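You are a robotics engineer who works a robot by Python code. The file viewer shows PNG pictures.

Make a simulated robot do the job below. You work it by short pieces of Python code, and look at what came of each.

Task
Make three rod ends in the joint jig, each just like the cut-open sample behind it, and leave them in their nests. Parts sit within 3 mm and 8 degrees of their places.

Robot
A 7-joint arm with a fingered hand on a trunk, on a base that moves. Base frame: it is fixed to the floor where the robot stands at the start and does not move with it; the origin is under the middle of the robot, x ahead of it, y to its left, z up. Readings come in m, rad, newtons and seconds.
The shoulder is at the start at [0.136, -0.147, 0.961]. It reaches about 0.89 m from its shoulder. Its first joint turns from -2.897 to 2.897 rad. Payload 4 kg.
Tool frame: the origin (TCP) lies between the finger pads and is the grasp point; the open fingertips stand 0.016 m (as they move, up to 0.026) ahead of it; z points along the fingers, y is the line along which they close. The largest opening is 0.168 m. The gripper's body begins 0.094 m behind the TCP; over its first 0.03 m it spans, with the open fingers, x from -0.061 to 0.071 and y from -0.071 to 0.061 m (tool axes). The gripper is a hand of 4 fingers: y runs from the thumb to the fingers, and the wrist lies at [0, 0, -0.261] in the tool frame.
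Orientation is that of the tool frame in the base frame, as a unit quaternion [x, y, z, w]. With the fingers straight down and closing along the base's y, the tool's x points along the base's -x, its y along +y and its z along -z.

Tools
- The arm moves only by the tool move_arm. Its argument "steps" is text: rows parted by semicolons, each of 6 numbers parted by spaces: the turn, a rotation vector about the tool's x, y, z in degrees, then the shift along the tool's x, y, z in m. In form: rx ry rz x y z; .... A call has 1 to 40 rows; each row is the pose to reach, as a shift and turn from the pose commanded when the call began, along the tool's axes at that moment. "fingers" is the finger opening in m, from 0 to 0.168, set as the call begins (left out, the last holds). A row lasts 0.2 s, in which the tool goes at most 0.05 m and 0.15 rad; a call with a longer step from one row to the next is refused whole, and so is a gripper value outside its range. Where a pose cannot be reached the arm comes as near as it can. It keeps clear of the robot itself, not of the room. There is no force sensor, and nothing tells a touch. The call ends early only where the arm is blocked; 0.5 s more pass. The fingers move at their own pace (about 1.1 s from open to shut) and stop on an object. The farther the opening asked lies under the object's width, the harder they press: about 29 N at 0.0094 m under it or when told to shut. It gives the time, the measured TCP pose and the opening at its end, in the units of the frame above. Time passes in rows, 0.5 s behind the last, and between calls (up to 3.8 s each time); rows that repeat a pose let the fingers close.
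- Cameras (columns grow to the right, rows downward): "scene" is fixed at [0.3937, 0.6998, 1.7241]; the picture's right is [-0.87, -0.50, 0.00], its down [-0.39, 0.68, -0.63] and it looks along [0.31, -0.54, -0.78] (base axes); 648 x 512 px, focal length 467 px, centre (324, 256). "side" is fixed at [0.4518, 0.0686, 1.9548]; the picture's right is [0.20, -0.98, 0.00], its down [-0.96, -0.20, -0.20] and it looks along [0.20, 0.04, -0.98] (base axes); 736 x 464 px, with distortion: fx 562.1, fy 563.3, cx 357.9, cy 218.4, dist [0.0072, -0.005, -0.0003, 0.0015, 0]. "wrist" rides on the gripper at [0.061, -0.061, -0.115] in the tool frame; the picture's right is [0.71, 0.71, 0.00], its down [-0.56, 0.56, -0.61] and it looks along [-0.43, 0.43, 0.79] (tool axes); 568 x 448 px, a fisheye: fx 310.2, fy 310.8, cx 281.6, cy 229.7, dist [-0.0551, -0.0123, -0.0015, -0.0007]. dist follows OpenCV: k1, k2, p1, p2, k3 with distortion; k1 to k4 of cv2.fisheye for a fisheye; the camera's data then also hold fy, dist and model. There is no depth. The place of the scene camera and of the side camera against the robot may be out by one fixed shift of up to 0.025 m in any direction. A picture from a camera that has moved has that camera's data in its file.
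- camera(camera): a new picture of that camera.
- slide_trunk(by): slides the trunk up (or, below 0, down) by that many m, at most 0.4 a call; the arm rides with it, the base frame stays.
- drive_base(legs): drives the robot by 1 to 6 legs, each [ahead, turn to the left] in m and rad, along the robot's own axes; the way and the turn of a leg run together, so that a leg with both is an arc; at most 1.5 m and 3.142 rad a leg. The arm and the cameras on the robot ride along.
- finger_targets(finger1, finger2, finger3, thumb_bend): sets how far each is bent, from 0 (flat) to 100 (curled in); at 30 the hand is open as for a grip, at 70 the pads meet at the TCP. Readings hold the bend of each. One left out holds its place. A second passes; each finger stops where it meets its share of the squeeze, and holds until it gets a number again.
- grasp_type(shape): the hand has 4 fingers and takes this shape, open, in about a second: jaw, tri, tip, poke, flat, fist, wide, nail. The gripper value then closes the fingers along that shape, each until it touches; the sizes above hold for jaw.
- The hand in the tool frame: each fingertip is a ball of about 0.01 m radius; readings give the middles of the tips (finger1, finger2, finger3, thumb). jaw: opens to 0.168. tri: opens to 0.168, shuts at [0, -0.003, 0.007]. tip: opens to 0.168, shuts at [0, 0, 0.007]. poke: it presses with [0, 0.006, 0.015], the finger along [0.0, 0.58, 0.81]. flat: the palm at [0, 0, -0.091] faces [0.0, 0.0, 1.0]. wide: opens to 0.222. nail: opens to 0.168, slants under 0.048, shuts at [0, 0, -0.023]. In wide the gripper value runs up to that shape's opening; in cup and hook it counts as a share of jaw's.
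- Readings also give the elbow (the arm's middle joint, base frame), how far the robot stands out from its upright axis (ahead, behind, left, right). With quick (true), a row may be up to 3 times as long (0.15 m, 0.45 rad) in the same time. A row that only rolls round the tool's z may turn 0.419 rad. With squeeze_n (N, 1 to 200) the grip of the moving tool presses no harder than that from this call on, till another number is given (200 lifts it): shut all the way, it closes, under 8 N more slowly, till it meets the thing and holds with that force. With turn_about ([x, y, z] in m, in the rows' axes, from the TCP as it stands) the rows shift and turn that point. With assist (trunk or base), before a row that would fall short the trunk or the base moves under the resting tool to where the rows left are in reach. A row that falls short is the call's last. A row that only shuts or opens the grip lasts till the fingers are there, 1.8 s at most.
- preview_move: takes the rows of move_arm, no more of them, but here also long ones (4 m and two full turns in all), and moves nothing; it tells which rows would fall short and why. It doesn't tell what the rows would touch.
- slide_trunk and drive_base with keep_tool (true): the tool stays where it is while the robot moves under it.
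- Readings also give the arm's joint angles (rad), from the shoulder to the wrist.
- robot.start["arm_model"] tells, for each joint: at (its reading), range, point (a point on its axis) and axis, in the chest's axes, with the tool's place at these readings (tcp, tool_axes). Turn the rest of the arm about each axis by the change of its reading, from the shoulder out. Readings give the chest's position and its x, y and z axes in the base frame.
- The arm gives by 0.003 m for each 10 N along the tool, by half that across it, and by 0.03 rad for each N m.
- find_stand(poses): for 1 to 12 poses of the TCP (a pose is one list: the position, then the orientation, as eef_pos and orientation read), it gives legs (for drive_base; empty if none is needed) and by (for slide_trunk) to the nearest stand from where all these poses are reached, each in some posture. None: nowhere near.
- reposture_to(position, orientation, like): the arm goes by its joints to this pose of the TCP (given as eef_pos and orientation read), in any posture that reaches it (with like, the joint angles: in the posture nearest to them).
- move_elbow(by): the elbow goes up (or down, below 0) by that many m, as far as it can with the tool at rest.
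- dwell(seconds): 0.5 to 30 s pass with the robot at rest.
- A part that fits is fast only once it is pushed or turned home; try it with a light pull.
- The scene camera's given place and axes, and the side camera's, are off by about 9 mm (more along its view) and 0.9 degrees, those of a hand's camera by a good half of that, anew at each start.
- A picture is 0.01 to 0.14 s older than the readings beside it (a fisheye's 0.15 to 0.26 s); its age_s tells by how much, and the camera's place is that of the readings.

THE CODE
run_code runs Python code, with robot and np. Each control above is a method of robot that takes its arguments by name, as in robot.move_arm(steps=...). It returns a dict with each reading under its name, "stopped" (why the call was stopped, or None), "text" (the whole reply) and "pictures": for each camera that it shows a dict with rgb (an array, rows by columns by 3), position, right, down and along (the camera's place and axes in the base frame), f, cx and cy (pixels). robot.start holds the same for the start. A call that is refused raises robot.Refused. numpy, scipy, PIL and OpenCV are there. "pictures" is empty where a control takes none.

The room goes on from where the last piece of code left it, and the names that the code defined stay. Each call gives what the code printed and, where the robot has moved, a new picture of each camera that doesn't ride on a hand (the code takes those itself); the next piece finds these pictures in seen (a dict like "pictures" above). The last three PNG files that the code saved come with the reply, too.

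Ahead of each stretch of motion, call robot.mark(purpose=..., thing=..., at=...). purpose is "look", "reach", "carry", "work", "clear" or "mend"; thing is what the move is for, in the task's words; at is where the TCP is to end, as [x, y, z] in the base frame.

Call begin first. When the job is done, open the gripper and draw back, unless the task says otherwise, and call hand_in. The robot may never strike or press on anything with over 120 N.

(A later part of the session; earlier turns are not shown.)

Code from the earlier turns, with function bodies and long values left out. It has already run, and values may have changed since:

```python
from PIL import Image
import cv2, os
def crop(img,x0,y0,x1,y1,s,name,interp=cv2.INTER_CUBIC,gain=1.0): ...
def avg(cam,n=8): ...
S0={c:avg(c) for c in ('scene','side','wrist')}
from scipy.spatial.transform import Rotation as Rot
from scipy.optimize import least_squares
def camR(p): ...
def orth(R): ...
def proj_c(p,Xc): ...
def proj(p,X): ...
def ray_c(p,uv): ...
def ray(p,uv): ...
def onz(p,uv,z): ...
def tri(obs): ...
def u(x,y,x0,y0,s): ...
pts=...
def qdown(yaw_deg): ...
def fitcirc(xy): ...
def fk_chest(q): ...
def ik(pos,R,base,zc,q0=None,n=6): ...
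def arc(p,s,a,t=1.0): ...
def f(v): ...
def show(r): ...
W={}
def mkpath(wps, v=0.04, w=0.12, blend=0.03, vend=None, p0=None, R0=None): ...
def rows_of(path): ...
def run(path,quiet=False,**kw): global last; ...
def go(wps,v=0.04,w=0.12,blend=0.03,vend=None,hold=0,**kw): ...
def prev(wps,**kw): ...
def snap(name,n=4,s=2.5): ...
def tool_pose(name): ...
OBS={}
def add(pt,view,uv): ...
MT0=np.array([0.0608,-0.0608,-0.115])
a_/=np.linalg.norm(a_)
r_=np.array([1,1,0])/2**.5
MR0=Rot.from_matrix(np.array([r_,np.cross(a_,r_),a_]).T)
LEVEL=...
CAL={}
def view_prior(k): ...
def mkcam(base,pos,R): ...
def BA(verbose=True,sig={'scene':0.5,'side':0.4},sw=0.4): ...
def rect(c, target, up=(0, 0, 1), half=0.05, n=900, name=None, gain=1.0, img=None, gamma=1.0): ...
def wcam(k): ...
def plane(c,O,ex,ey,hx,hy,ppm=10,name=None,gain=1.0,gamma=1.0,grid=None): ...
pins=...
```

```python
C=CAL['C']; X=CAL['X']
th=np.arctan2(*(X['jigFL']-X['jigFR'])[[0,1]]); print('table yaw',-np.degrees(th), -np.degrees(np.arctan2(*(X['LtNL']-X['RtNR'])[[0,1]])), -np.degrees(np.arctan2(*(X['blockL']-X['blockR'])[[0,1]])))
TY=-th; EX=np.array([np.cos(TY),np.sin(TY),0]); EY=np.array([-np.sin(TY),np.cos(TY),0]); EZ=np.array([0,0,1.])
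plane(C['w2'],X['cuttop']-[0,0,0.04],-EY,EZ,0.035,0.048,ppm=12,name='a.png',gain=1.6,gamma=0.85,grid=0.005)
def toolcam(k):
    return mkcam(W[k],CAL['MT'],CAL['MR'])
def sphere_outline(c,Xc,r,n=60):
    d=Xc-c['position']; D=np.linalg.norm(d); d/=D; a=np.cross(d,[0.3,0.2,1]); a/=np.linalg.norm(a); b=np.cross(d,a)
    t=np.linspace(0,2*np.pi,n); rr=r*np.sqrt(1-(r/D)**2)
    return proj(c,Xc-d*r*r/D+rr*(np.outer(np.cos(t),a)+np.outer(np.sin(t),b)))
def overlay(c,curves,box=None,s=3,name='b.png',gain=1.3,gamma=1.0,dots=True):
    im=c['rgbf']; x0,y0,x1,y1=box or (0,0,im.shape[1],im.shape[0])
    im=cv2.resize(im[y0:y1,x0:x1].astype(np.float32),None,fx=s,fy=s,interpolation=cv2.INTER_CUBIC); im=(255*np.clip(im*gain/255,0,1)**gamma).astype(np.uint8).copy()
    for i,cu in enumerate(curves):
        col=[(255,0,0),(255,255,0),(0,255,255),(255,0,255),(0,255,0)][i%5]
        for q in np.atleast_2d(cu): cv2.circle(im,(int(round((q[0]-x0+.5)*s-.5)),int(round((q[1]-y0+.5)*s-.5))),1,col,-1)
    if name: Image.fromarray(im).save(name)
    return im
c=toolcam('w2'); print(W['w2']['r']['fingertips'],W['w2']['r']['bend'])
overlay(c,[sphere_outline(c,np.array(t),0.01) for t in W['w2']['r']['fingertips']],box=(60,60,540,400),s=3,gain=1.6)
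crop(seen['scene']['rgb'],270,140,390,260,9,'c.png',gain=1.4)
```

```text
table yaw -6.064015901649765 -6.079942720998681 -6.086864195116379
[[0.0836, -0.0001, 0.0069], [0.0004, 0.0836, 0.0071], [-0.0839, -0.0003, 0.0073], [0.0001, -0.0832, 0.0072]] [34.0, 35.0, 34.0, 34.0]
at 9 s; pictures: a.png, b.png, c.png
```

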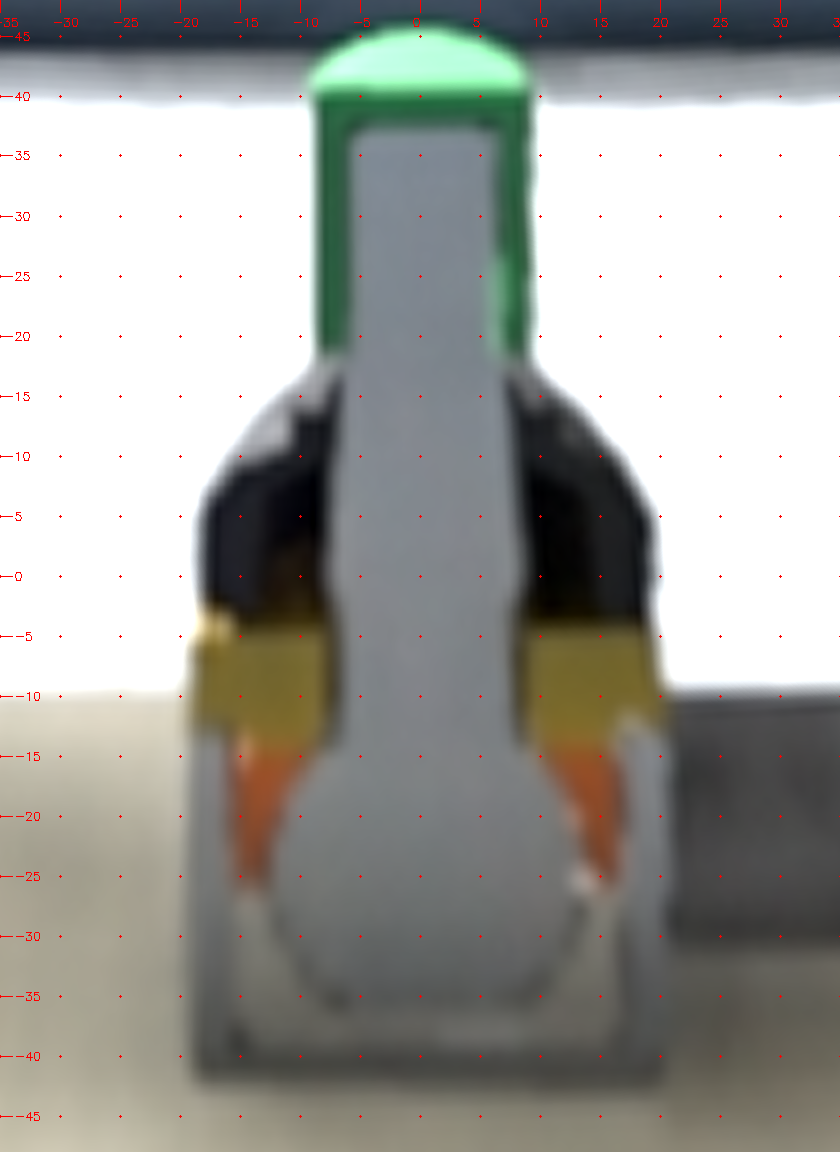

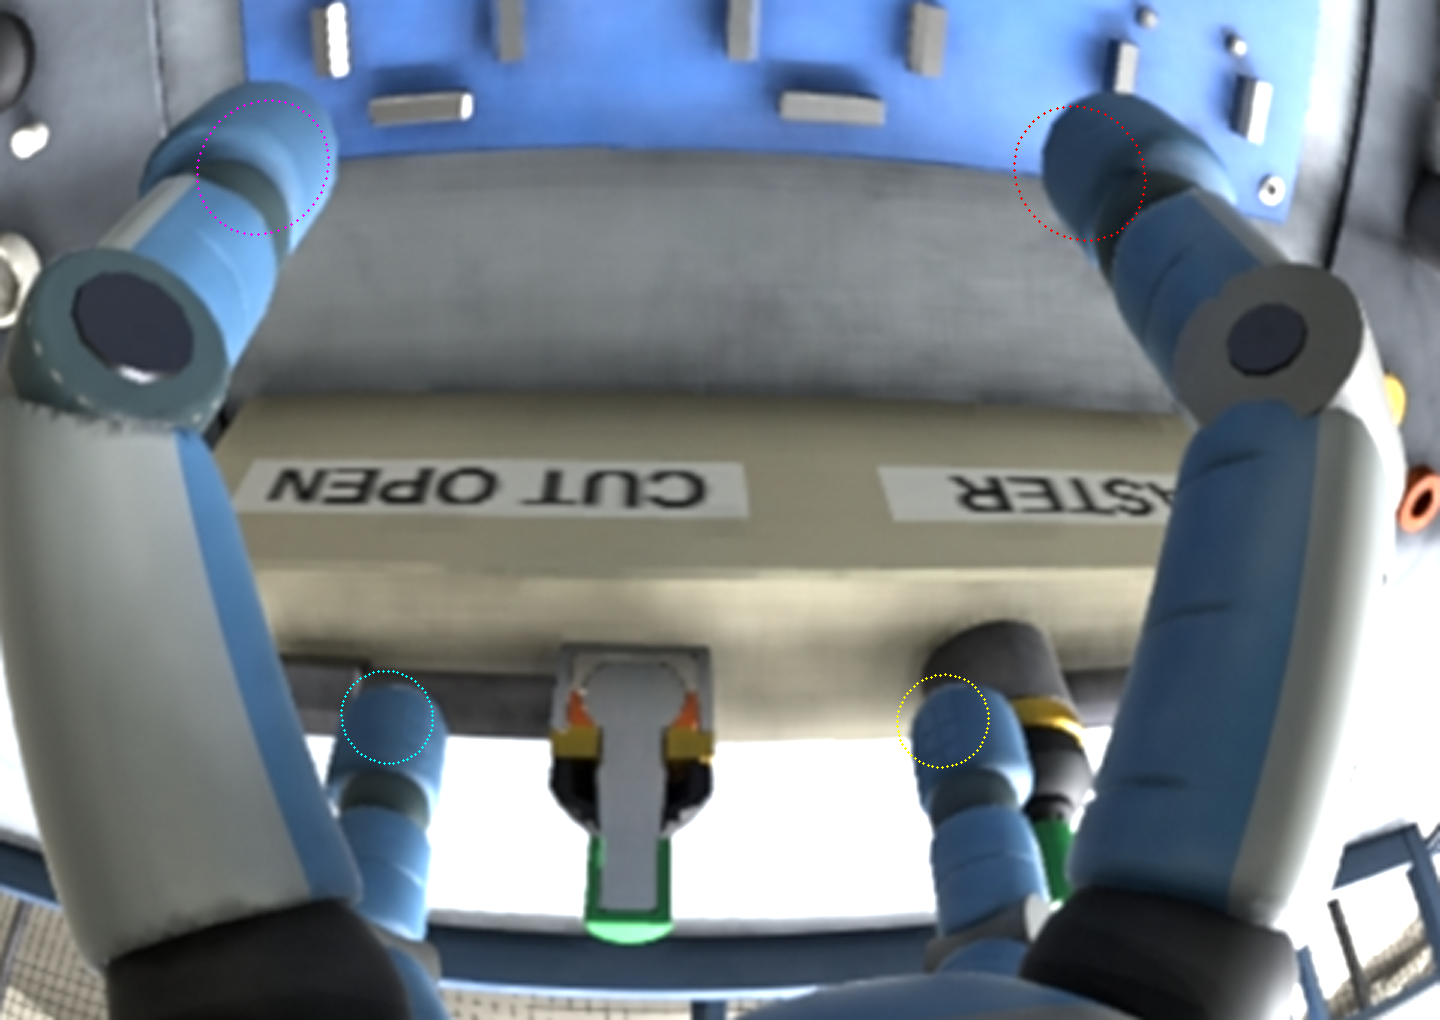

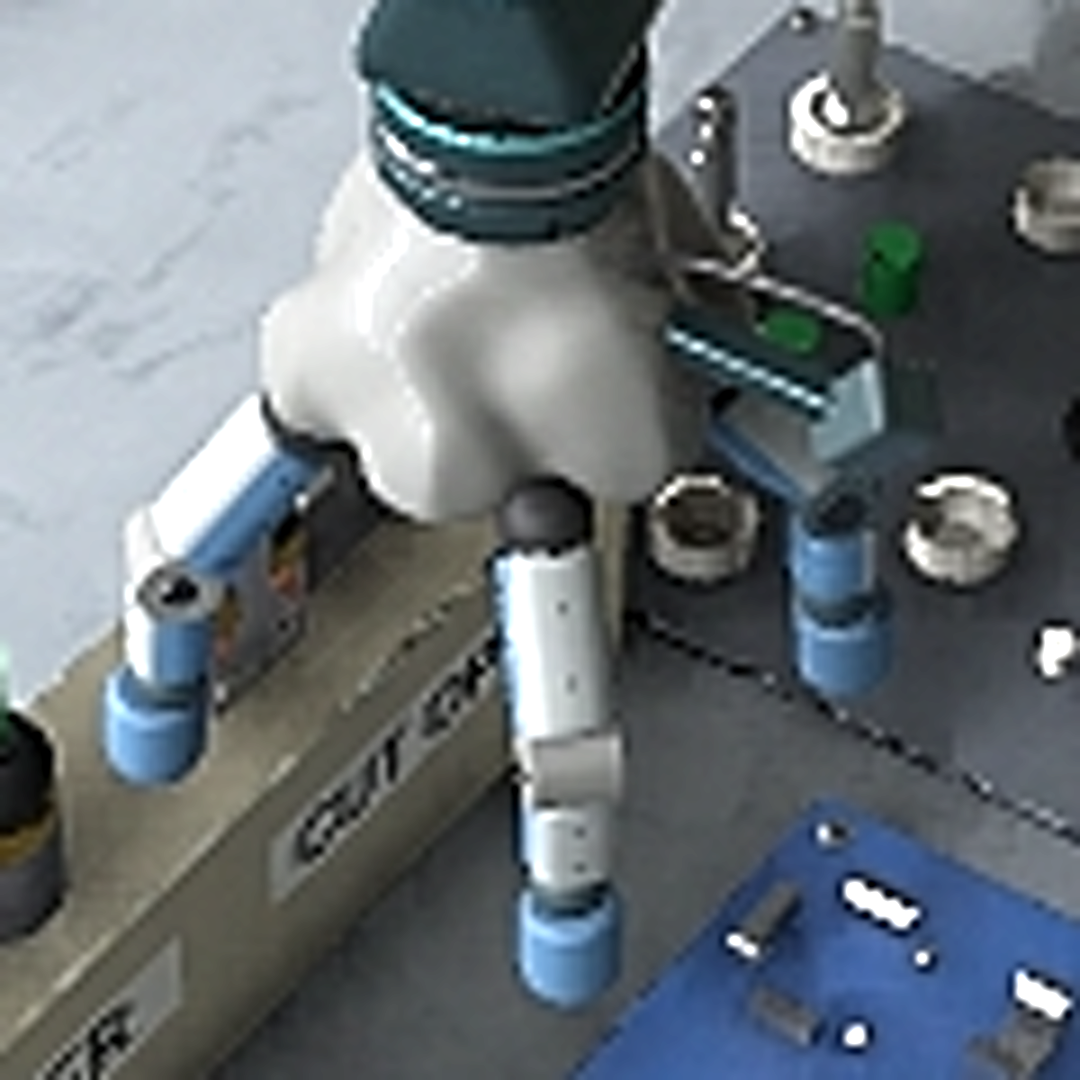

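```python
from scipy.ndimage import map_coordinates
def big(k,box,s,name,gain=1.6,gamma=0.9,step=5):
    im=overlay(W[k] if isinstance(k,str) else k,[],box=box,s=s,name=None,gain=gain,gamma=gamma); x0,y0,x1,y1=box
    for x in range(int(np.ceil(x0/step))*step,x1,step):
        X_=int((x-x0+.5)*s); cv2.line(im,(X_,0),(X_,8),(255,0,0),1)
        if x%(2*step)==0: cv2.putText(im,str(x),(X_-12,22),0,0.4,(255,0,0),1)
    for y in range(int(np.ceil(y0/step))*step,y1,step):
        Y_=int((y-y0+.5)*s); cv2.line(im,(0,Y_),(8,Y_),(255,0,0),1)
        if y%(2*step)==0: cv2.putText(im,str(y),(10,Y_+4),0,0.4,(255,0,0),1)
    if name: Image.fromarray(im).save(name)
    return im
a=np.vstack([np.hstack([big('w1',(85,65,175,155),7,None),big('w1',(405,65,495,155),7,None)]),np.hstack([big('w1',(140,275,230,365),7,None),big('w1',(345,275,435,365),7,None)])]); Image.fromarray(a).save('a.png')
a=np.vstack([np.hstack([big('w2',(95,70,185,160),7,None),big('w2',(395,70,485,160),7,None)]),np.hstack([big('w2',(145,270,235,360),7,None),big('w2',(340,270,430,360),7,None)])]); Image.fromarray(a).save('b.png')
JC=np.mean([X[k] for k in ('jigNL','jigFL','jigFR','jigNR')],0)
a=np.vstack([plane(C[v],JC,-EY,EX,0.17,0.08,ppm=4,gain=1.3,grid=0.02) for v in ('w2','w1')]); Image.fromarray(a).save('c.png')
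```

```text
at 9 s; pictures: a.png, b.png, c.png
```

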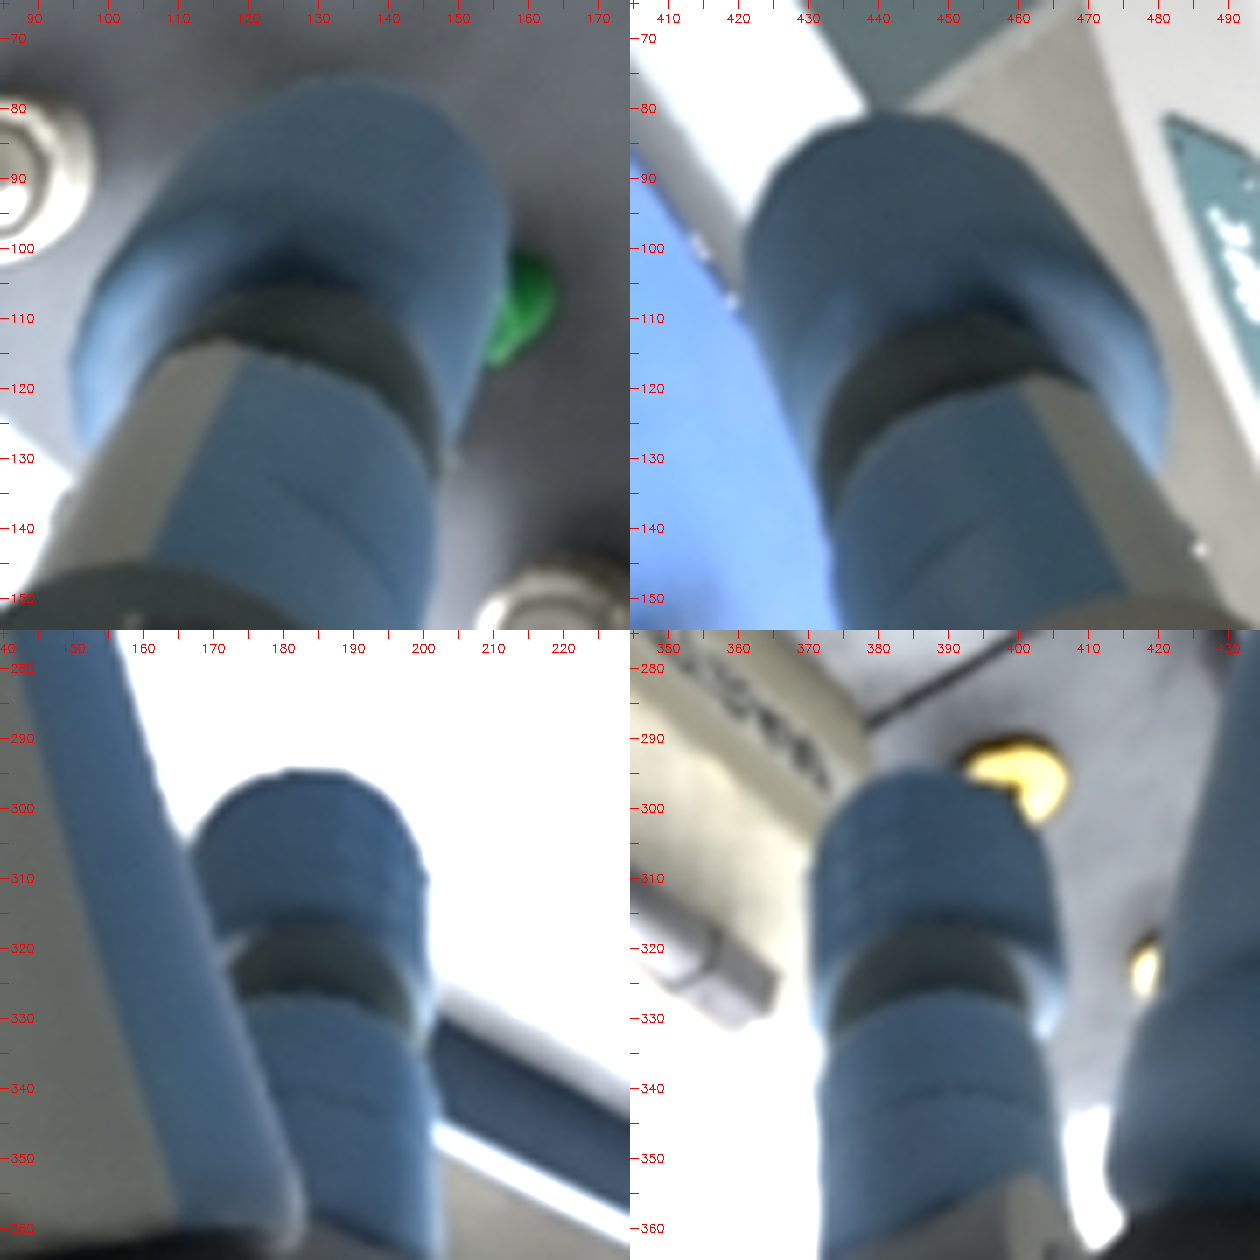

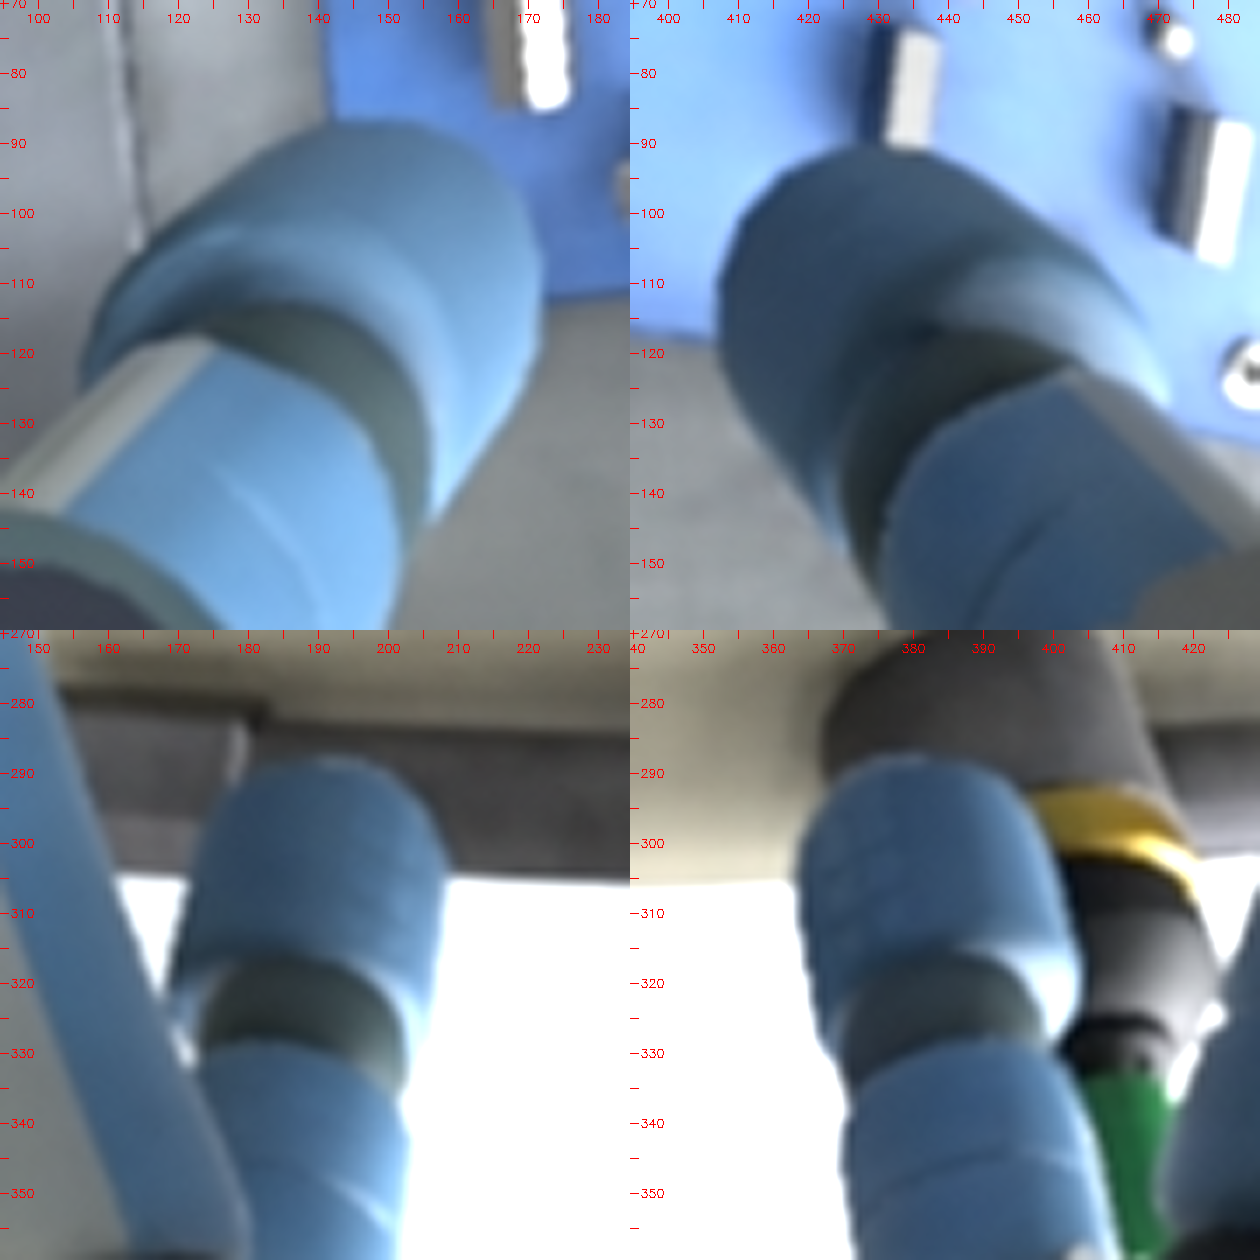

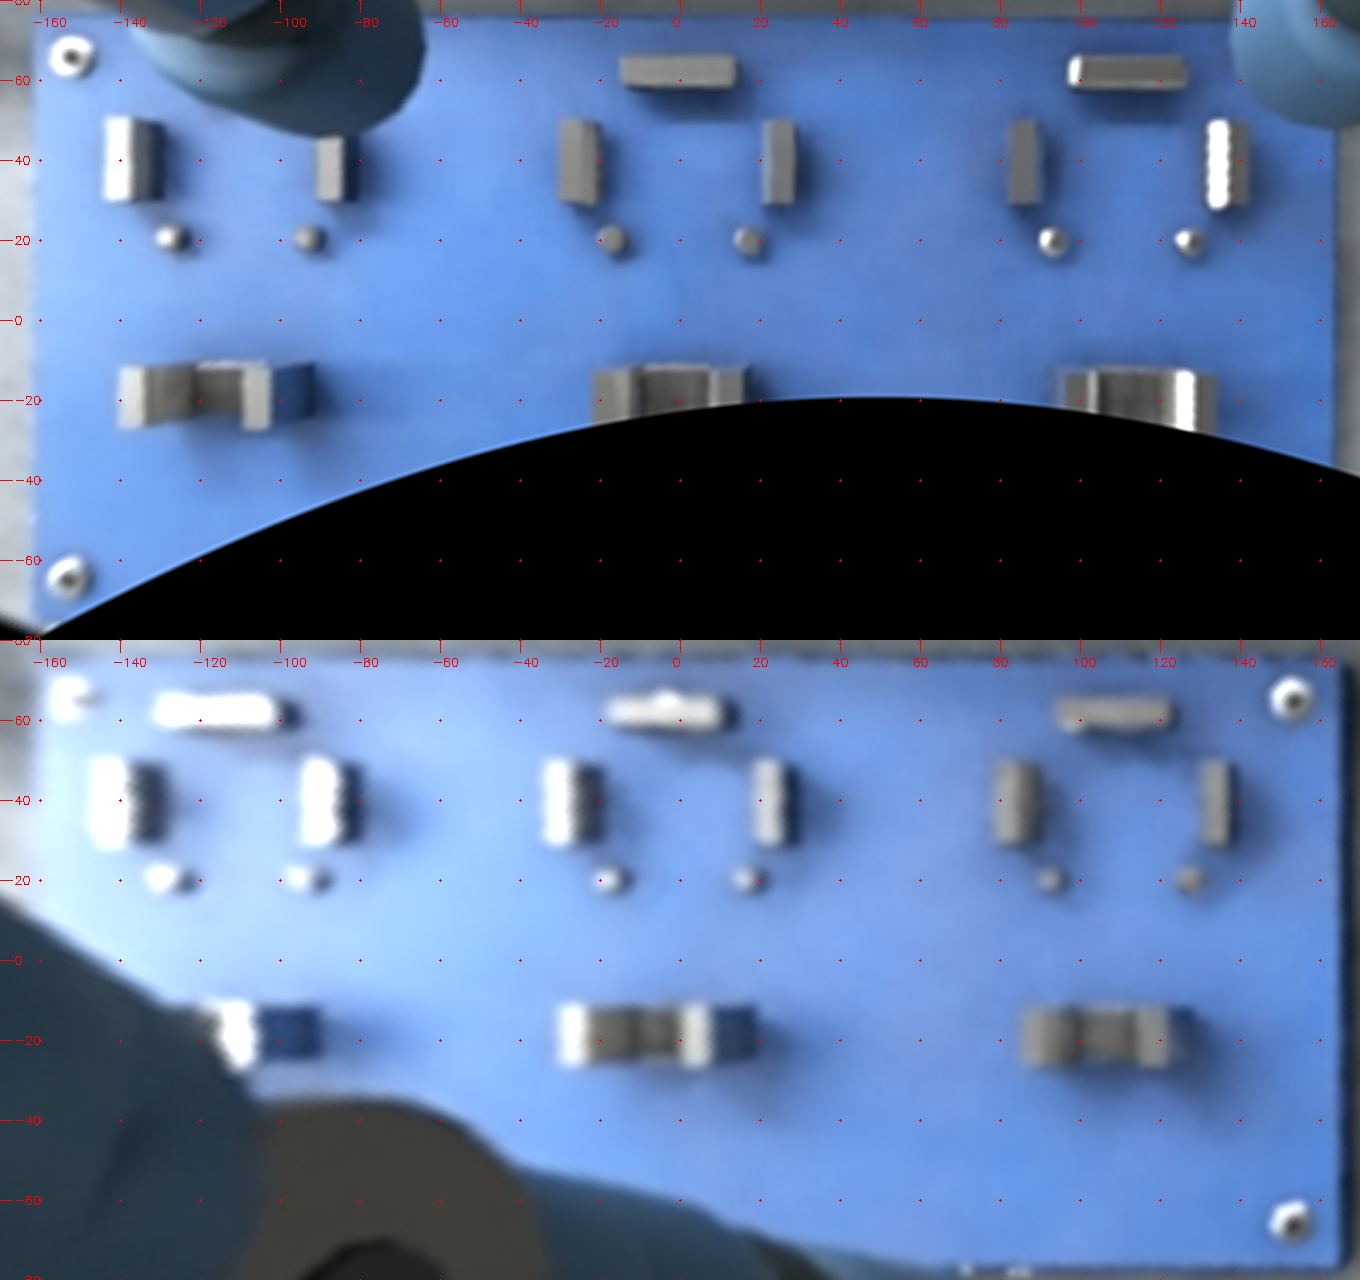

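```python
def T_(pts_,x0,y0,ox,oy): return np.array([u(x-ox,y-oy,x0,y0,7) for x,y in pts_])
SIL={'w1':{3:T_([(100,280),(140,225),(190,160),(240,108),(300,81),(345,77),(400,84),(450,118),(485,165),(508,225),(505,280),(480,370)],85,65,0,0),
 0:T_([(775,380),(745,290),(748,225),(770,172),(820,128),(880,112),(945,119),(1020,158),(1080,230),(1130,300)],405,65,630,0),
 2:T_([(193,850),(215,805),(255,778),(310,768),(365,777),(408,815),(428,875),(430,950)],140,275,0,630),
 1:T_([(810,950),(808,875),(825,825),(865,785),(915,767),(965,775),(1030,825),(1052,880),(1063,950)],345,275,630,630)},
 'w2':{3:T_([(170,230),(250,170),(310,135),(375,119),(440,130),(495,170),(528,220),(545,285),(535,360),(490,435),(455,490)],95,70,0,0),
 0:T_([(800,490),(745,410),(718,340),(720,280),(742,215),(790,168),(850,147),(920,152),(985,185),(1060,240)],395,70,630,0),
 2:T_([(178,945),(195,860),(235,790),(280,762),(330,756),(385,772),(425,812),(447,870),(440,940)],145,270,0,630),
 1:T_([(808,990),(796,880),(810,820),(850,775),(915,752),(985,768),(1030,808),(1055,870),(1070,930)],340,270,630,630)}}
def refine(c,uvs,cen,rng=2.0):
    im=c['rgbf']; out=[]
    for i,q in enumerate(uvs):
        t=uvs[min(i+1,len(uvs)-1)]-uvs[max(i-1,0)]; t/=np.linalg.norm(t); n=np.array([-t[1],t[0]])
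        s=np.arange(-rng-1,rng+1.01,0.1); prof=0
        for o in (-1,0,1):
            P_=q+np.outer(s,n)+o*t
            prof=prof+np.stack([map_coordinates(im[...,ch],[P_[:,1],P_[:,0]],order=3) for ch in range(3)],1)
        g=np.linalg.norm(np.gradient(prof,axis=0),axis=1); g[np.abs(s)>rng]=0
        out.append(q+s[g.argmax()]*n)
    return np.array(out)
SILR={k:{f_:refine(W[k],v,None,1.5) for f_,v in d.items()} for k,d in SIL.items()}
DIRS=np.array([[1,0,0],[0,1,0],[-1,0,0],[0,-1,0.]])
def tip_res(MT,MR,k,f_,cen,al,r,rc,end):
    d=MR.apply(ray_c(W[k],SILR[k][f_])); ax=np.cos(al)*EZ+np.sin(al)*DIRS[f_]
    t0=(cen-MT)@d.T; ts=t0[:,None]+np.linspace(-0.03,0.02,251)[None]
    Q=MT+d[:,None]*ts[...,None]-cen; h=Q@ax; rad=np.linalg.norm(Q-h[...,None]*ax,axis=2)
    dist=np.hypot(np.maximum(h-(end-rc),0),np.maximum(rad-(r-rc),0))
    return (dist.min(1)-rc)/t0*310
def tipfit(fixrot=None,end=0.009):
    def res(x):
        MT=MT0+x[:3]; MR=MR0*Rot.from_rotvec(x[3:6]); out=[]
        for j,k in enumerate(SILR):
            ft=np.array(W[k]['r']['fingertips']); 
            for f_ in range(4):
                cen=DIRS[f_]*(ft[f_]@DIRS[f_]+x[10+4*j+f_])+EZ*ft[:,2].mean()
                out.append(tip_res(MT,MR,k,f_,cen,x[8+j],x[6],x[7],end)/0.4)
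        out.append(x[10:]/0.0003); out.append((x[3:6]-CAL['x'][3:6])/0.0025)
        return np.concatenate(out)
    s=least_squares(res,np.r_[0,0,0,CAL['x'][3:6],0.0105,0.008,0.1,-0.1,np.zeros(8)],x_scale=1e-3,loss='soft_l1')
    print(s.x[:10],np.sqrt(np.mean(s.fun**2)),'\n sd',np.sqrt(np.diag(np.linalg.inv(s.jac.T@s.jac)))[:10],s.x[10:]*1000); return s.x
xt=tipfit()
```

```text
[-0.0012 -0.0037  0.0043  0.0103  0.0016 -0.0042  0.0117  0.0133  0.2773  0.0783] 1.3596463227058087 
 sd [0.0004 0.0004 0.0009 0.0022 0.0021 0.0011 0.0001 0.0014 0.0099 0.0124] [ 0.0651  0.0485  0.8309 -0.878   0.0814 -0.3348 -0.2435  0.2937]
at 9 s; pictures: none, as the robot has not moved
```

```python
def tipprior(end=0.0095):
    def res(x):
        MT=MT0+x[:3]; MR=MR0*Rot.from_rotvec(x[3:6]); out=[]
        for j,k in enumerate(SILR):
            ft=np.array(W[k]['r']['fingertips'])
            for f_ in range(4):
                cen=DIRS[f_]*(ft[f_]@DIRS[f_]+x[11+4*j+f_])+EZ*ft[:,2].mean()
                out.append(tip_res(MT,MR,k,f_,cen,x[8+j],x[6],x[7],end+x[10])/1.0)
        out.append(x[11:]/0.0005); out.append([x[10]/0.001]); out.append(x[3:6]/0.02)
        return np.concatenate(out)
    s=least_squares(res,np.r_[xt[:10],0,np.zeros(8)],x_scale=1e-3)
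    cov=np.linalg.inv(s.jac.T@s.jac)[:6,:6]+np.diag([0.0004**2]*3+[0]*3)
    print(s.x[:11],np.sqrt(np.diag(cov))); return s.x[:6],np.linalg.cholesky(np.linalg.inv(cov)).T
TP=tipprior()
import inspect
EXTRA=[]
def BA(verbose=True,sig={'scene':0.5,'side':0.4},sw=0.4):
    views=sorted({v for o in OBS.values() for v in o if v in W}); names=[k for k in OBS if len(OBS[k])>=2]
    pri={k:view_prior(k) for k in views}
    def cams(x):
        C={}; m=x[:6]; MR=MR0*Rot.from_rotvec(m[3:]); MT=MT0+m[:3]
        for j,k in enumerate(('scene','side')):
            d=x[9+6*j:15+6*j]; C[k]=mkcam(S0[k],S0[k]['position']+x[6:9]+d[:3],Rot.from_matrix(orth(camR(S0[k])))*Rot.from_rotvec(d[3:]))
        for j,k in enumerate(views):
            d=x[21+6*j:27+6*j]; R=Rot.from_rotvec(d[3:])*pri[k][1]; p_=pri[k][0]+d[:3]
            C[k]=mkcam(W[k],p_+R.apply(MT),R*MR); C[k]['tool']=(p_,R)
        return C,MT,MR
    n0=21+6*len(views); x0=np.zeros(n0); x0[:21]=CAL['x'][:21]; C,_,_=cams(x0)
    X0=np.array([CAL.get('X',{}).get(k,tri([(C[v],uv) for v,uv in OBS[k].items()])[0]) for k in names])
    s0=np.r_[[0.004]*3,[0.006]*3,[0.015]*3,([0.007]*3+[0.01]*3)*2,([0.0006]*3+[0.0012]*3)*len(views)]
    byv={v:([i for i,k in enumerate(names) if v in OBS[k]]) for v in list(views)+['scene','side']}
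    uvs={v:np.array([OBS[names[i]][v] for i in byv[v]]) for v in byv}
    def res(x):
        C,_,_=cams(x); X=x[n0:].reshape(-1,3); out=[x[:n0]/s0,TP[1]@(x[:6]-TP[0])]
        for v in byv:
            if byv[v]: out.append(((proj(C[v],X[byv[v]])-uvs[v])/sig.get(v,sw)).ravel())
        for g in LEVEL:
            z=np.array([X[names.index(k),2] for k in g if k in names])
            if len(z)>1: out.append((z-z.mean())/0.0002)
        return np.concatenate(out)
    s=least_squares(res,np.r_[x0,X0.ravel()],loss='soft_l1',f_scale=2,x_scale=1e-3,max_nfev=60)
    C,MT,MR=cams(s.x); X=s.x[n0:].reshape(-1,3)
    CAL.update(C=C,MT=MT,MR=MR,X=dict(zip(names,X)),x=s.x)
    cov=np.linalg.pinv(s.jac.T@s.jac); sdv=np.sqrt(np.diag(cov))
    print('mount',s.x[:6],'sd',sdv[:6],'shift',s.x[6:9])
    for v in byv:
        if byv[v]:
            e=np.linalg.norm(proj(C[v],X[byv[v]])-uvs[v],axis=1); print(v,len(e),'rms %.2f max %.2f'%(np.sqrt((e**2).mean()),e.max()),names[byv[v][e.argmax()]], (s.x[21+6*views.index(v):27+6*views.index(v)]*1000).round(1) if v in views else '')
    if verbose:
        for i,k in enumerate(names):
            if verbose is True or any(k.startswith(a) for a in verbose): print(k,X[i],(sdv[n0+3*i:n0+3*i+3]*1000).round(1))
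BA(('h','jig','Lt'))
C=CAL['C']; X=CAL['X']
YAW=np.degrees(TY)-45; RD=qdown(YAW)
tgt=np.r_[X['h3'][:2],0.945]
print(prev([((0.70,0.25,0.99),RD),(tgt,RD)]))
robot.mark(purpose='reach',thing='first housing',at=[float(tgt[0]),float(tgt[1]),0.883])
r=go([((0.705,0.25,0.995),RD),(tgt,RD)],fingers=0.066,blend=0.08)
p=snap('w3'); print(r['fingertips'])
```

```text
[-0.0015 -0.0038  0.0038  0.0126  0.0035 -0.0033  0.0117  0.0148  0.2769  0.0712  0.0003] [0.0008 0.0009 0.0016 0.004  0.0048 0.0023]
mount [-0.0007 -0.0036  0.0042  0.0103  0.0007 -0.005 ] sd [0.0006 0.0006 0.0013 0.002  0.0017 0.0012] shift [-0.0044 -0.0052 -0.0042]
w0 11 rms 0.41 max 0.91 seat2 [ 0.1  0.4  0.5  0.7 -0.3 -0.2]
w1 25 rms 0.32 max 0.81 stud3 [-0.5 -1.  -0.8 -1.5  0.1 -0.4]
w2 13 rms 0.24 max 0.53 pin2L [ 0.4  0.5  0.2  0.3 -0.2  1.3]
scene 36 rms 0.40 max 1.19 peg4 
side 38 rms 0.26 max 0.47 stud3 
jigNL [0.5869 0.2717 0.8632] [1.  1.3 1.6]
jigFL [0.7163 0.2572 0.8631] [0.9 1.3 1.6]
jigFR [ 0.6835 -0.0447  0.8631] [0.9 0.8 1.6]
jigNR [ 0.5537 -0.0305  0.8631] [0.8 0.8 1.6]
LtFR [0.9319 0.2897 0.8556] [1.6 1.6 1.7]
LtFL [0.9601 0.5478 0.8556] [1.9 2.3 1.7]
LtNL [0.6129 0.5865 0.8556] [1.4 2.3 1.7]
LtNR [0.5851 0.3275 0.8556] [1.1 1.5 1.7]
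h1 [0.7372 0.526  0.8818] [1.4 2.1 1.7]
h2 [0.7284 0.4423 0.8818] [1.3 1.8 1.7]
h3 [0.7197 0.3583 0.8818] [1.1 1.6 1.7]
every row is in reach
fingertips at the last pose, as now bent (base frame): [[0.666, 0.423, 0.938], [0.784, 0.411, 0.938], [0.772, 0.293, 0.938], [0.654, 0.305, 0.938]]
t 11.2 stopped None cmd [0.7197 0.3583 0.945 ] err mm [-1.4  1.6 -1.9] rot mrad [-3.  4.  7.] grip 0.065 q [0.171, -1.115, 0.215, 1.97, 0.0, 0.956, 0.178] zc 1.0902
NOTE ["joints allow a turn about the tool's z of: [2.967, -3.142]"]
[[0.042, 0.0, 0.0073], [0.0006, 0.0424, 0.0069], [-0.0422, 0.0001, 0.0072], [-0.0002, -0.0428, 0.007]]
at 12 s; pictures: scene, side, w.png
```

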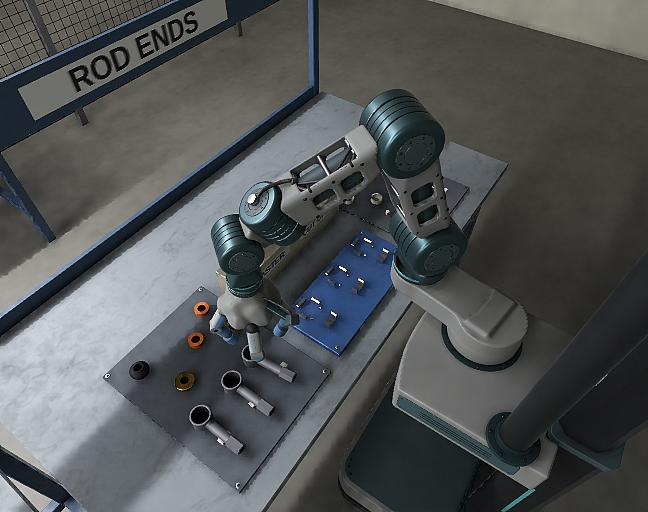

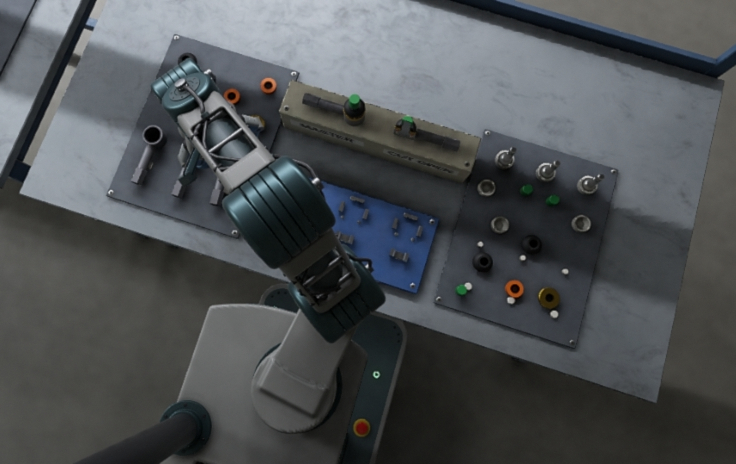

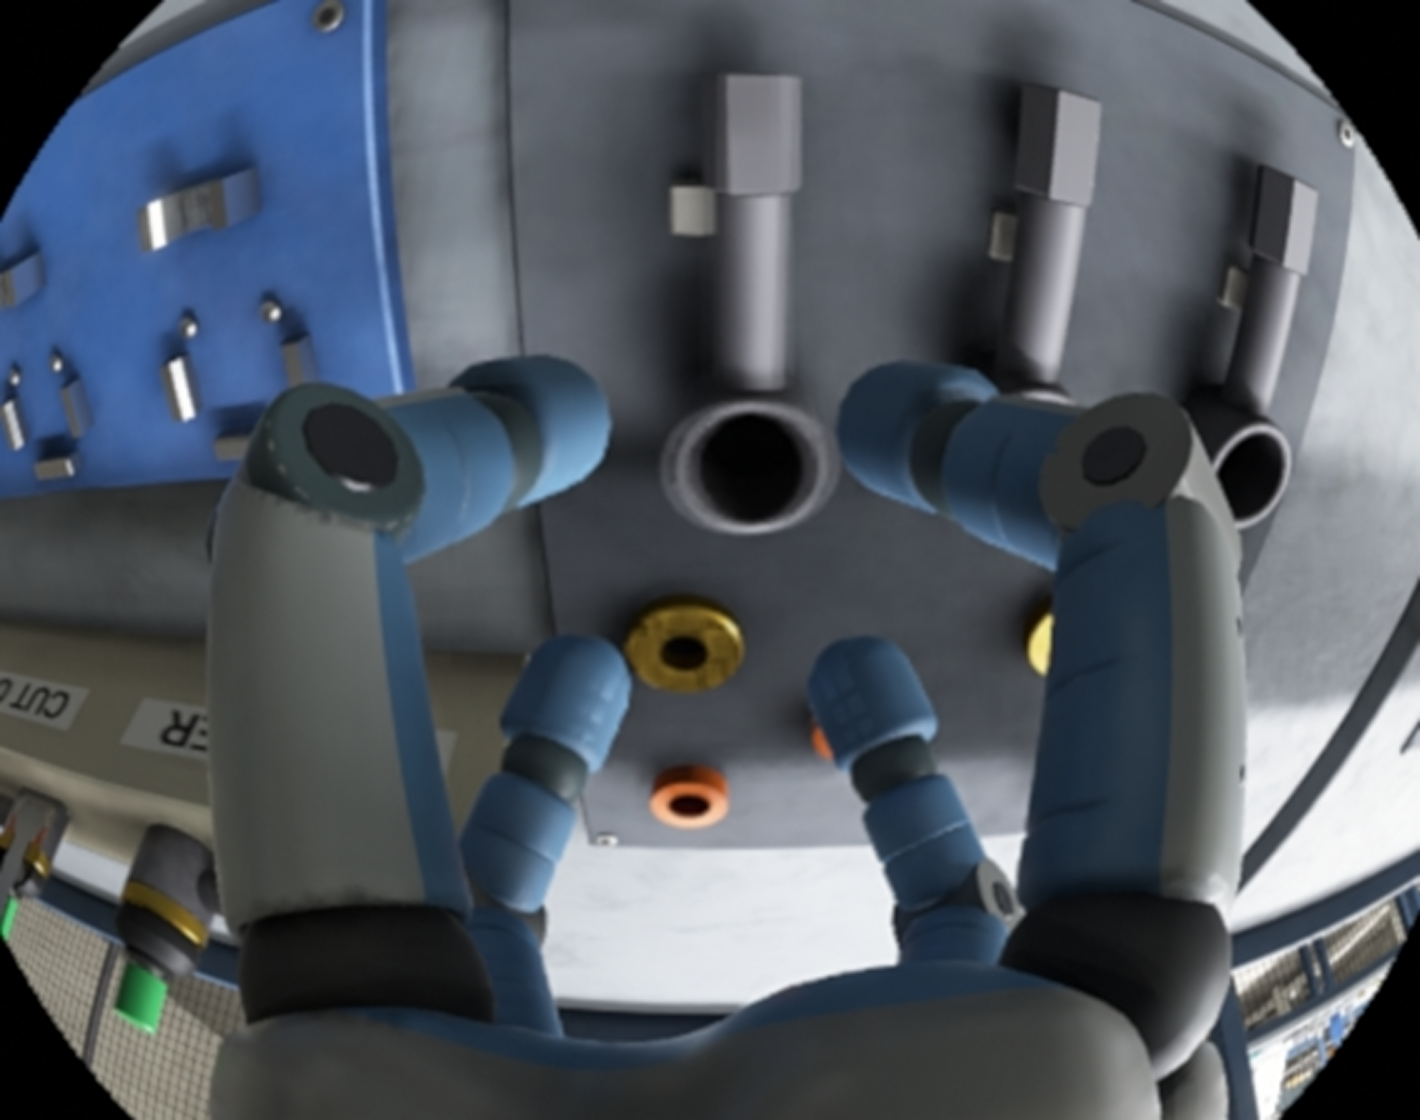

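```python
fr=[robot.camera(camera='wrist')['pictures']['wrist'] for i in range(4)]
tiles=[]
for f_ in fr[:3]:
    c=dict(f_); c['rgbf']=f_['rgb'].astype(float); tiles.append(big(c,(250,15,350,230),4,None,gain=1.5))
tiles.append(big('w3',(250,15,350,230),4,None,gain=1.5))
Image.fromarray(np.hstack(tiles)).save('a.png')
s_=robot.camera(camera='scene')['pictures']['scene']['rgb']
a=np.hstack([S0['scene']['rgb'][325:465,180:315],s_[325:465,180:315]]); crop(a,0,0,270,140,5,'b.png',gain=1.3)
print([f_['rgb'].mean() for f_ in fr])
```

```text
[np.float64(101.17868539361167), np.float64(97.53077842052313), np.float64(91.4130852825285), np.float64(93.7356063464118)]
at 12 s; pictures: a.png, b.png
```

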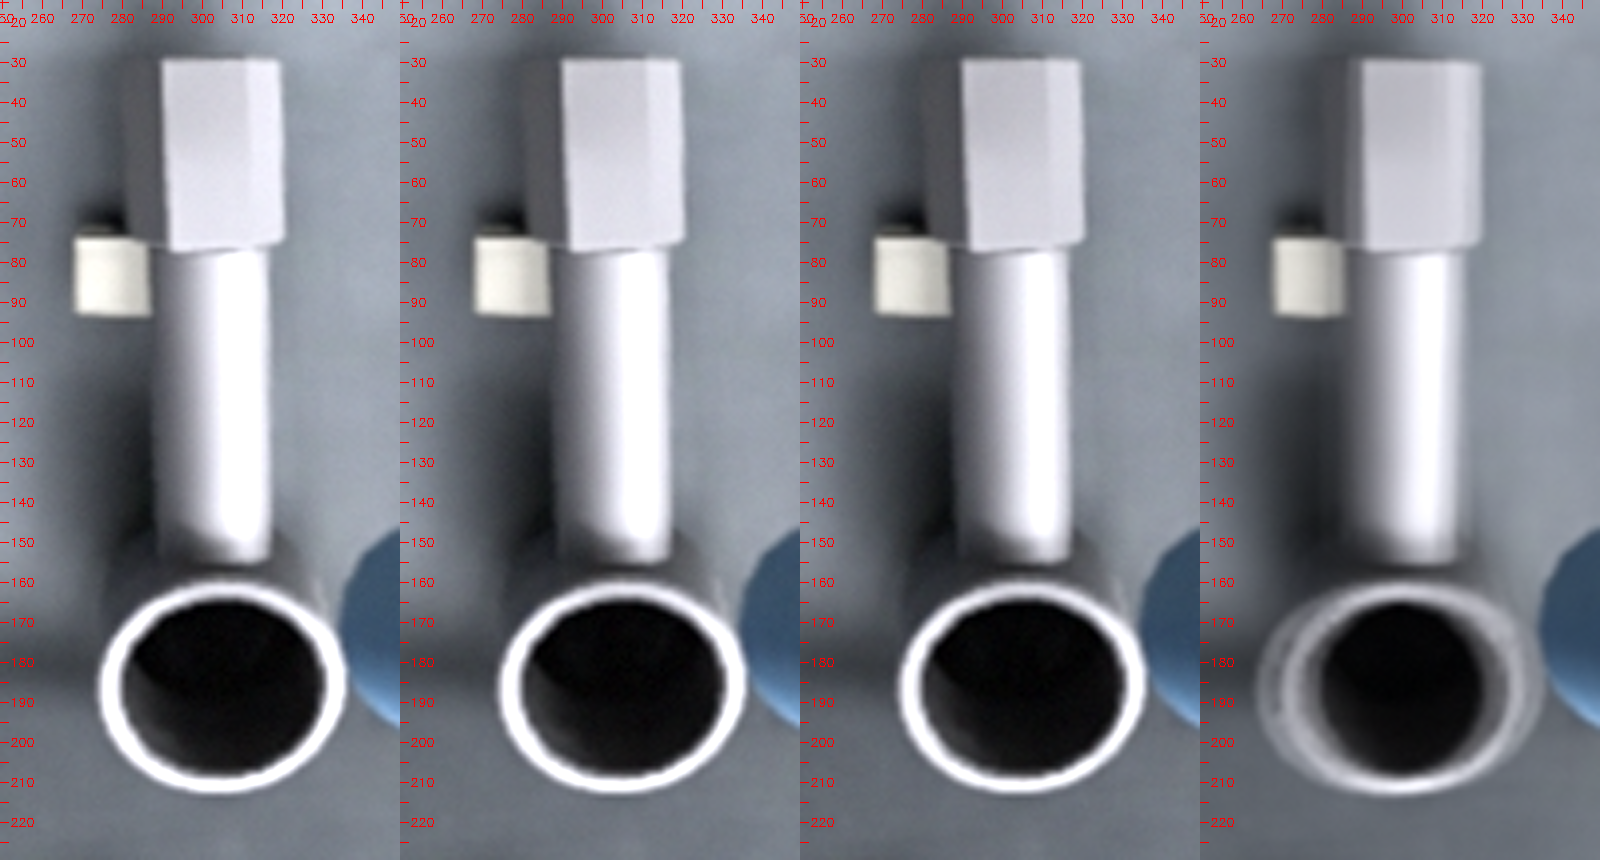

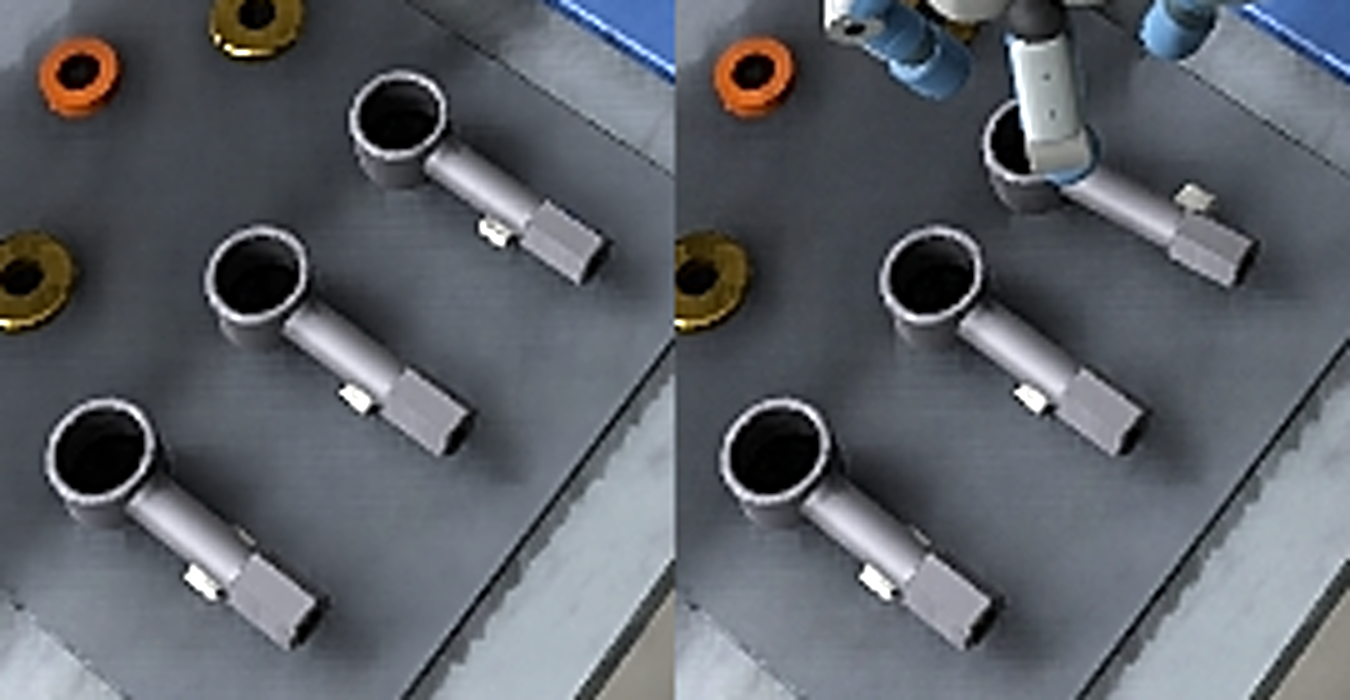

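```python
p=snap('w3',n=5)
def circ3(cen,r,t,nrm=None):
    P_=np.stack([r*np.cos(t),r*np.sin(t),0*t],1)
    if nrm is not None: P_=Rot.from_rotvec([nrm[0],nrm[1],0]).apply(P_)
    return np.array(cen)+P_
def edges(c,cen,r,rng=2.5,pol=0,n=72,ang=None,chan=None,ming=3.0,nrm=None):
    # edge points near the projected circle. pol=+1: brighter outward, -1: darker outward, 0: any colour change
    t=np.linspace(0,2*np.pi,n,endpoint=False) if ang is None else np.radians(np.concatenate([np.arange(a,b,360/n) for a,b in ang]))
    q=proj(c,circ3(cen,r,t,nrm)); tg=proj(c,circ3(cen,r,t+0.01,nrm))-q; tg/=np.linalg.norm(tg,axis=1)[:,None]
    nn=np.stack([tg[:,1],-tg[:,0]],1); nn*=np.sign(((q-proj(c,cen))*nn).sum(1))[:,None]
    s=np.arange(-rng-0.5,rng+0.51,0.05); im=c['rgbf']
    ims=[im[...,k] for k in range(3)] if chan is None else [im@np.array(chan,float)]
    P_=q[:,None]+s[None,:,None]*nn[:,None]
    prof=np.stack([sum(map_coordinates(I,[P_[...,1]+o*tg[:,None,1],P_[...,0]+o*tg[:,None,0]],order=3,mode='nearest') for o in(-.7,0,.7))/3 for I in ims],2)
    g=np.gradient(prof,0.05,axis=1)
    g=np.linalg.norm(g,axis=2)/np.sqrt(len(ims)) if pol==0 else pol*g.mean(2)
    j=g.argmax(1); ok=(np.abs(s[j])<rng)&(g.max(1)>ming)
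    return (q+s[j][:,None]*nn)[ok]
def cres(c,uv,cen,r,nrm=None):
    # pixel distance of edge points from the projected circle
    R=np.eye(3) if nrm is None else Rot.from_rotvec([nrm[0],nrm[1],0]).as_matrix()
    d=ray(c,uv)@R; o=(c['position']-cen)@R; h=o+d*(-o[2]/d[:,2])[:,None]; t=np.arctan2(h[:,1],h[:,0])
    q=proj(c,circ3(cen,r,t,nrm)); tg=proj(c,circ3(cen,r,t+0.01,nrm))-proj(c,circ3(cen,r,t-0.01,nrm)); tg/=np.linalg.norm(tg,axis=1)[:,None]
    return (uv-q)[:,0]*tg[:,1]-(uv-q)[:,1]*tg[:,0]
def fitc(c,cen,specs,freez=False,freer=True,tilt=False,its=3,rng0=4,draw=None,s=8,gain=1.5,gamma=0.9,quiet=False):
    # specs: list of dict(r=,dz=0,pol=,ang=,chan=)
    cen=np.array(cen,float); rs=np.array([sp['r'] for sp in specs]); r0=rs.copy(); nr=np.zeros(2); z0=cen[2]
    def cc(cen,nr,sp): return cen+Rot.from_rotvec([nr[0],nr[1],0]).apply([0,0,sp.get('dz',0)])
    for it in range(its):
        E=[edges(c,cc(cen,nr,sp),r,rng=max(rng0/(1+it),1.3),pol=sp.get('pol',0),ang=sp.get('ang'),chan=sp.get('chan'),ming=sp.get('ming',3),nrm=nr) for sp,r in zip(specs,rs)]
        def res(x):
            return np.concatenate([cres(c,e,cc(x[:3],x[3:5],sp),r,x[3:5]) for e,sp,r in zip(E,specs,x[5:]) if len(e)]+[[(x[2]-z0)*(1 if freez else 1e5)],x[3:5]*(0.1 if tilt else 1e4),(x[5:]-r0)*(30 if freer else 1e5)])
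        so=least_squares(res,np.r_[cen,nr,rs],loss='cauchy',f_scale=0.3,x_scale=1e-3); cen=so.x[:3]; nr=so.x[3:5]; rs=so.x[5:]
    ne=sum(len(e) for e in E); e=so.fun[:ne]
    if not quiet: print('centre',cen,'r mm',(rs*1000).round(2),'tilt deg',np.degrees(nr).round(1),'n',ne,'inl',(np.abs(e)<0.5).sum(),'med %.2f'%np.median(np.abs(e)))
    im=None
    if draw is not None:
        t=np.linspace(0,2*np.pi,48); q=proj(c,circ3(cen,max(rs)*1.7,t)); m=proj(c,cen)[0].astype(int); h=int(np.abs(q-m).max()); h=min(h,90)
        box=(max(m[0]-h,0),max(m[1]-h,0),m[0]+h,m[1]+h)
        im=overlay(c,[proj(c,circ3(cc(cen,nr,sp),r,t,nr)) for sp,r in zip(specs,rs)],box=box,s=s,name=draw or None,gain=gain,gamma=gamma)
    return dict(cen=cen,r=rs,tilt=nr,E=E,im=im)
c=wcam('w3')
g=onz(c,(305,186.5),0.8818)[0]
RIM=[dict(r=0.020,pol=-1),dict(r=0.0168,pol=1)]
f1=fitc(c,g,RIM,draw='a.png',rng0=2.5); f2=fitc(c,g,RIM,tilt=True,rng0=2.5)
print(f1['cen']-X['h3'])
plane(c,np.r_[f1['cen'][:2],0.872]-0.04*EX,-EY,EX,0.11,0.075,ppm=6,name='b.png',gain=1.4,grid=0.01)
for k,xy in {'jigNL':(328,16),'LtFR':(606,841),'LtNL':(1346,133),'pin1L':(271,312),'pin1R':(188,326),'pin2L':(56,363),'pin2R':(14,377),'h1':(1252,472),'mastercap':(139,1017)}.items():
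    print(k,proj(c,X[k])[0]-u(*xy,0,0,2.5))
```

```text
centre [0.7291 0.3716 0.8818] r mm [19.44 16.71] tilt deg [-0.  0.] n 144 inl 126 med 0.15
centre [0.7291 0.3716 0.8818] r mm [19.52 16.79] tilt deg [-0.3  0.8] n 144 inl 127 med 0.15
[ 0.0094  0.0133 -0.    ]
jigNL [-1.395   0.0583]
LtFR [-0.8091 -0.3326]
LtNL [-0.3001 -0.5572]
pin1L [-0.7438 -1.0045]
pin1R [-0.8431 -0.0472]
pin2L [-0.3481 -0.8203]
pin2R [ 0.1117 -0.8536]
h1 [-3.037   0.6364]
mastercap [-3.7594 -1.0782]
at 12 s; pictures: w.png, a.png, b.png
```

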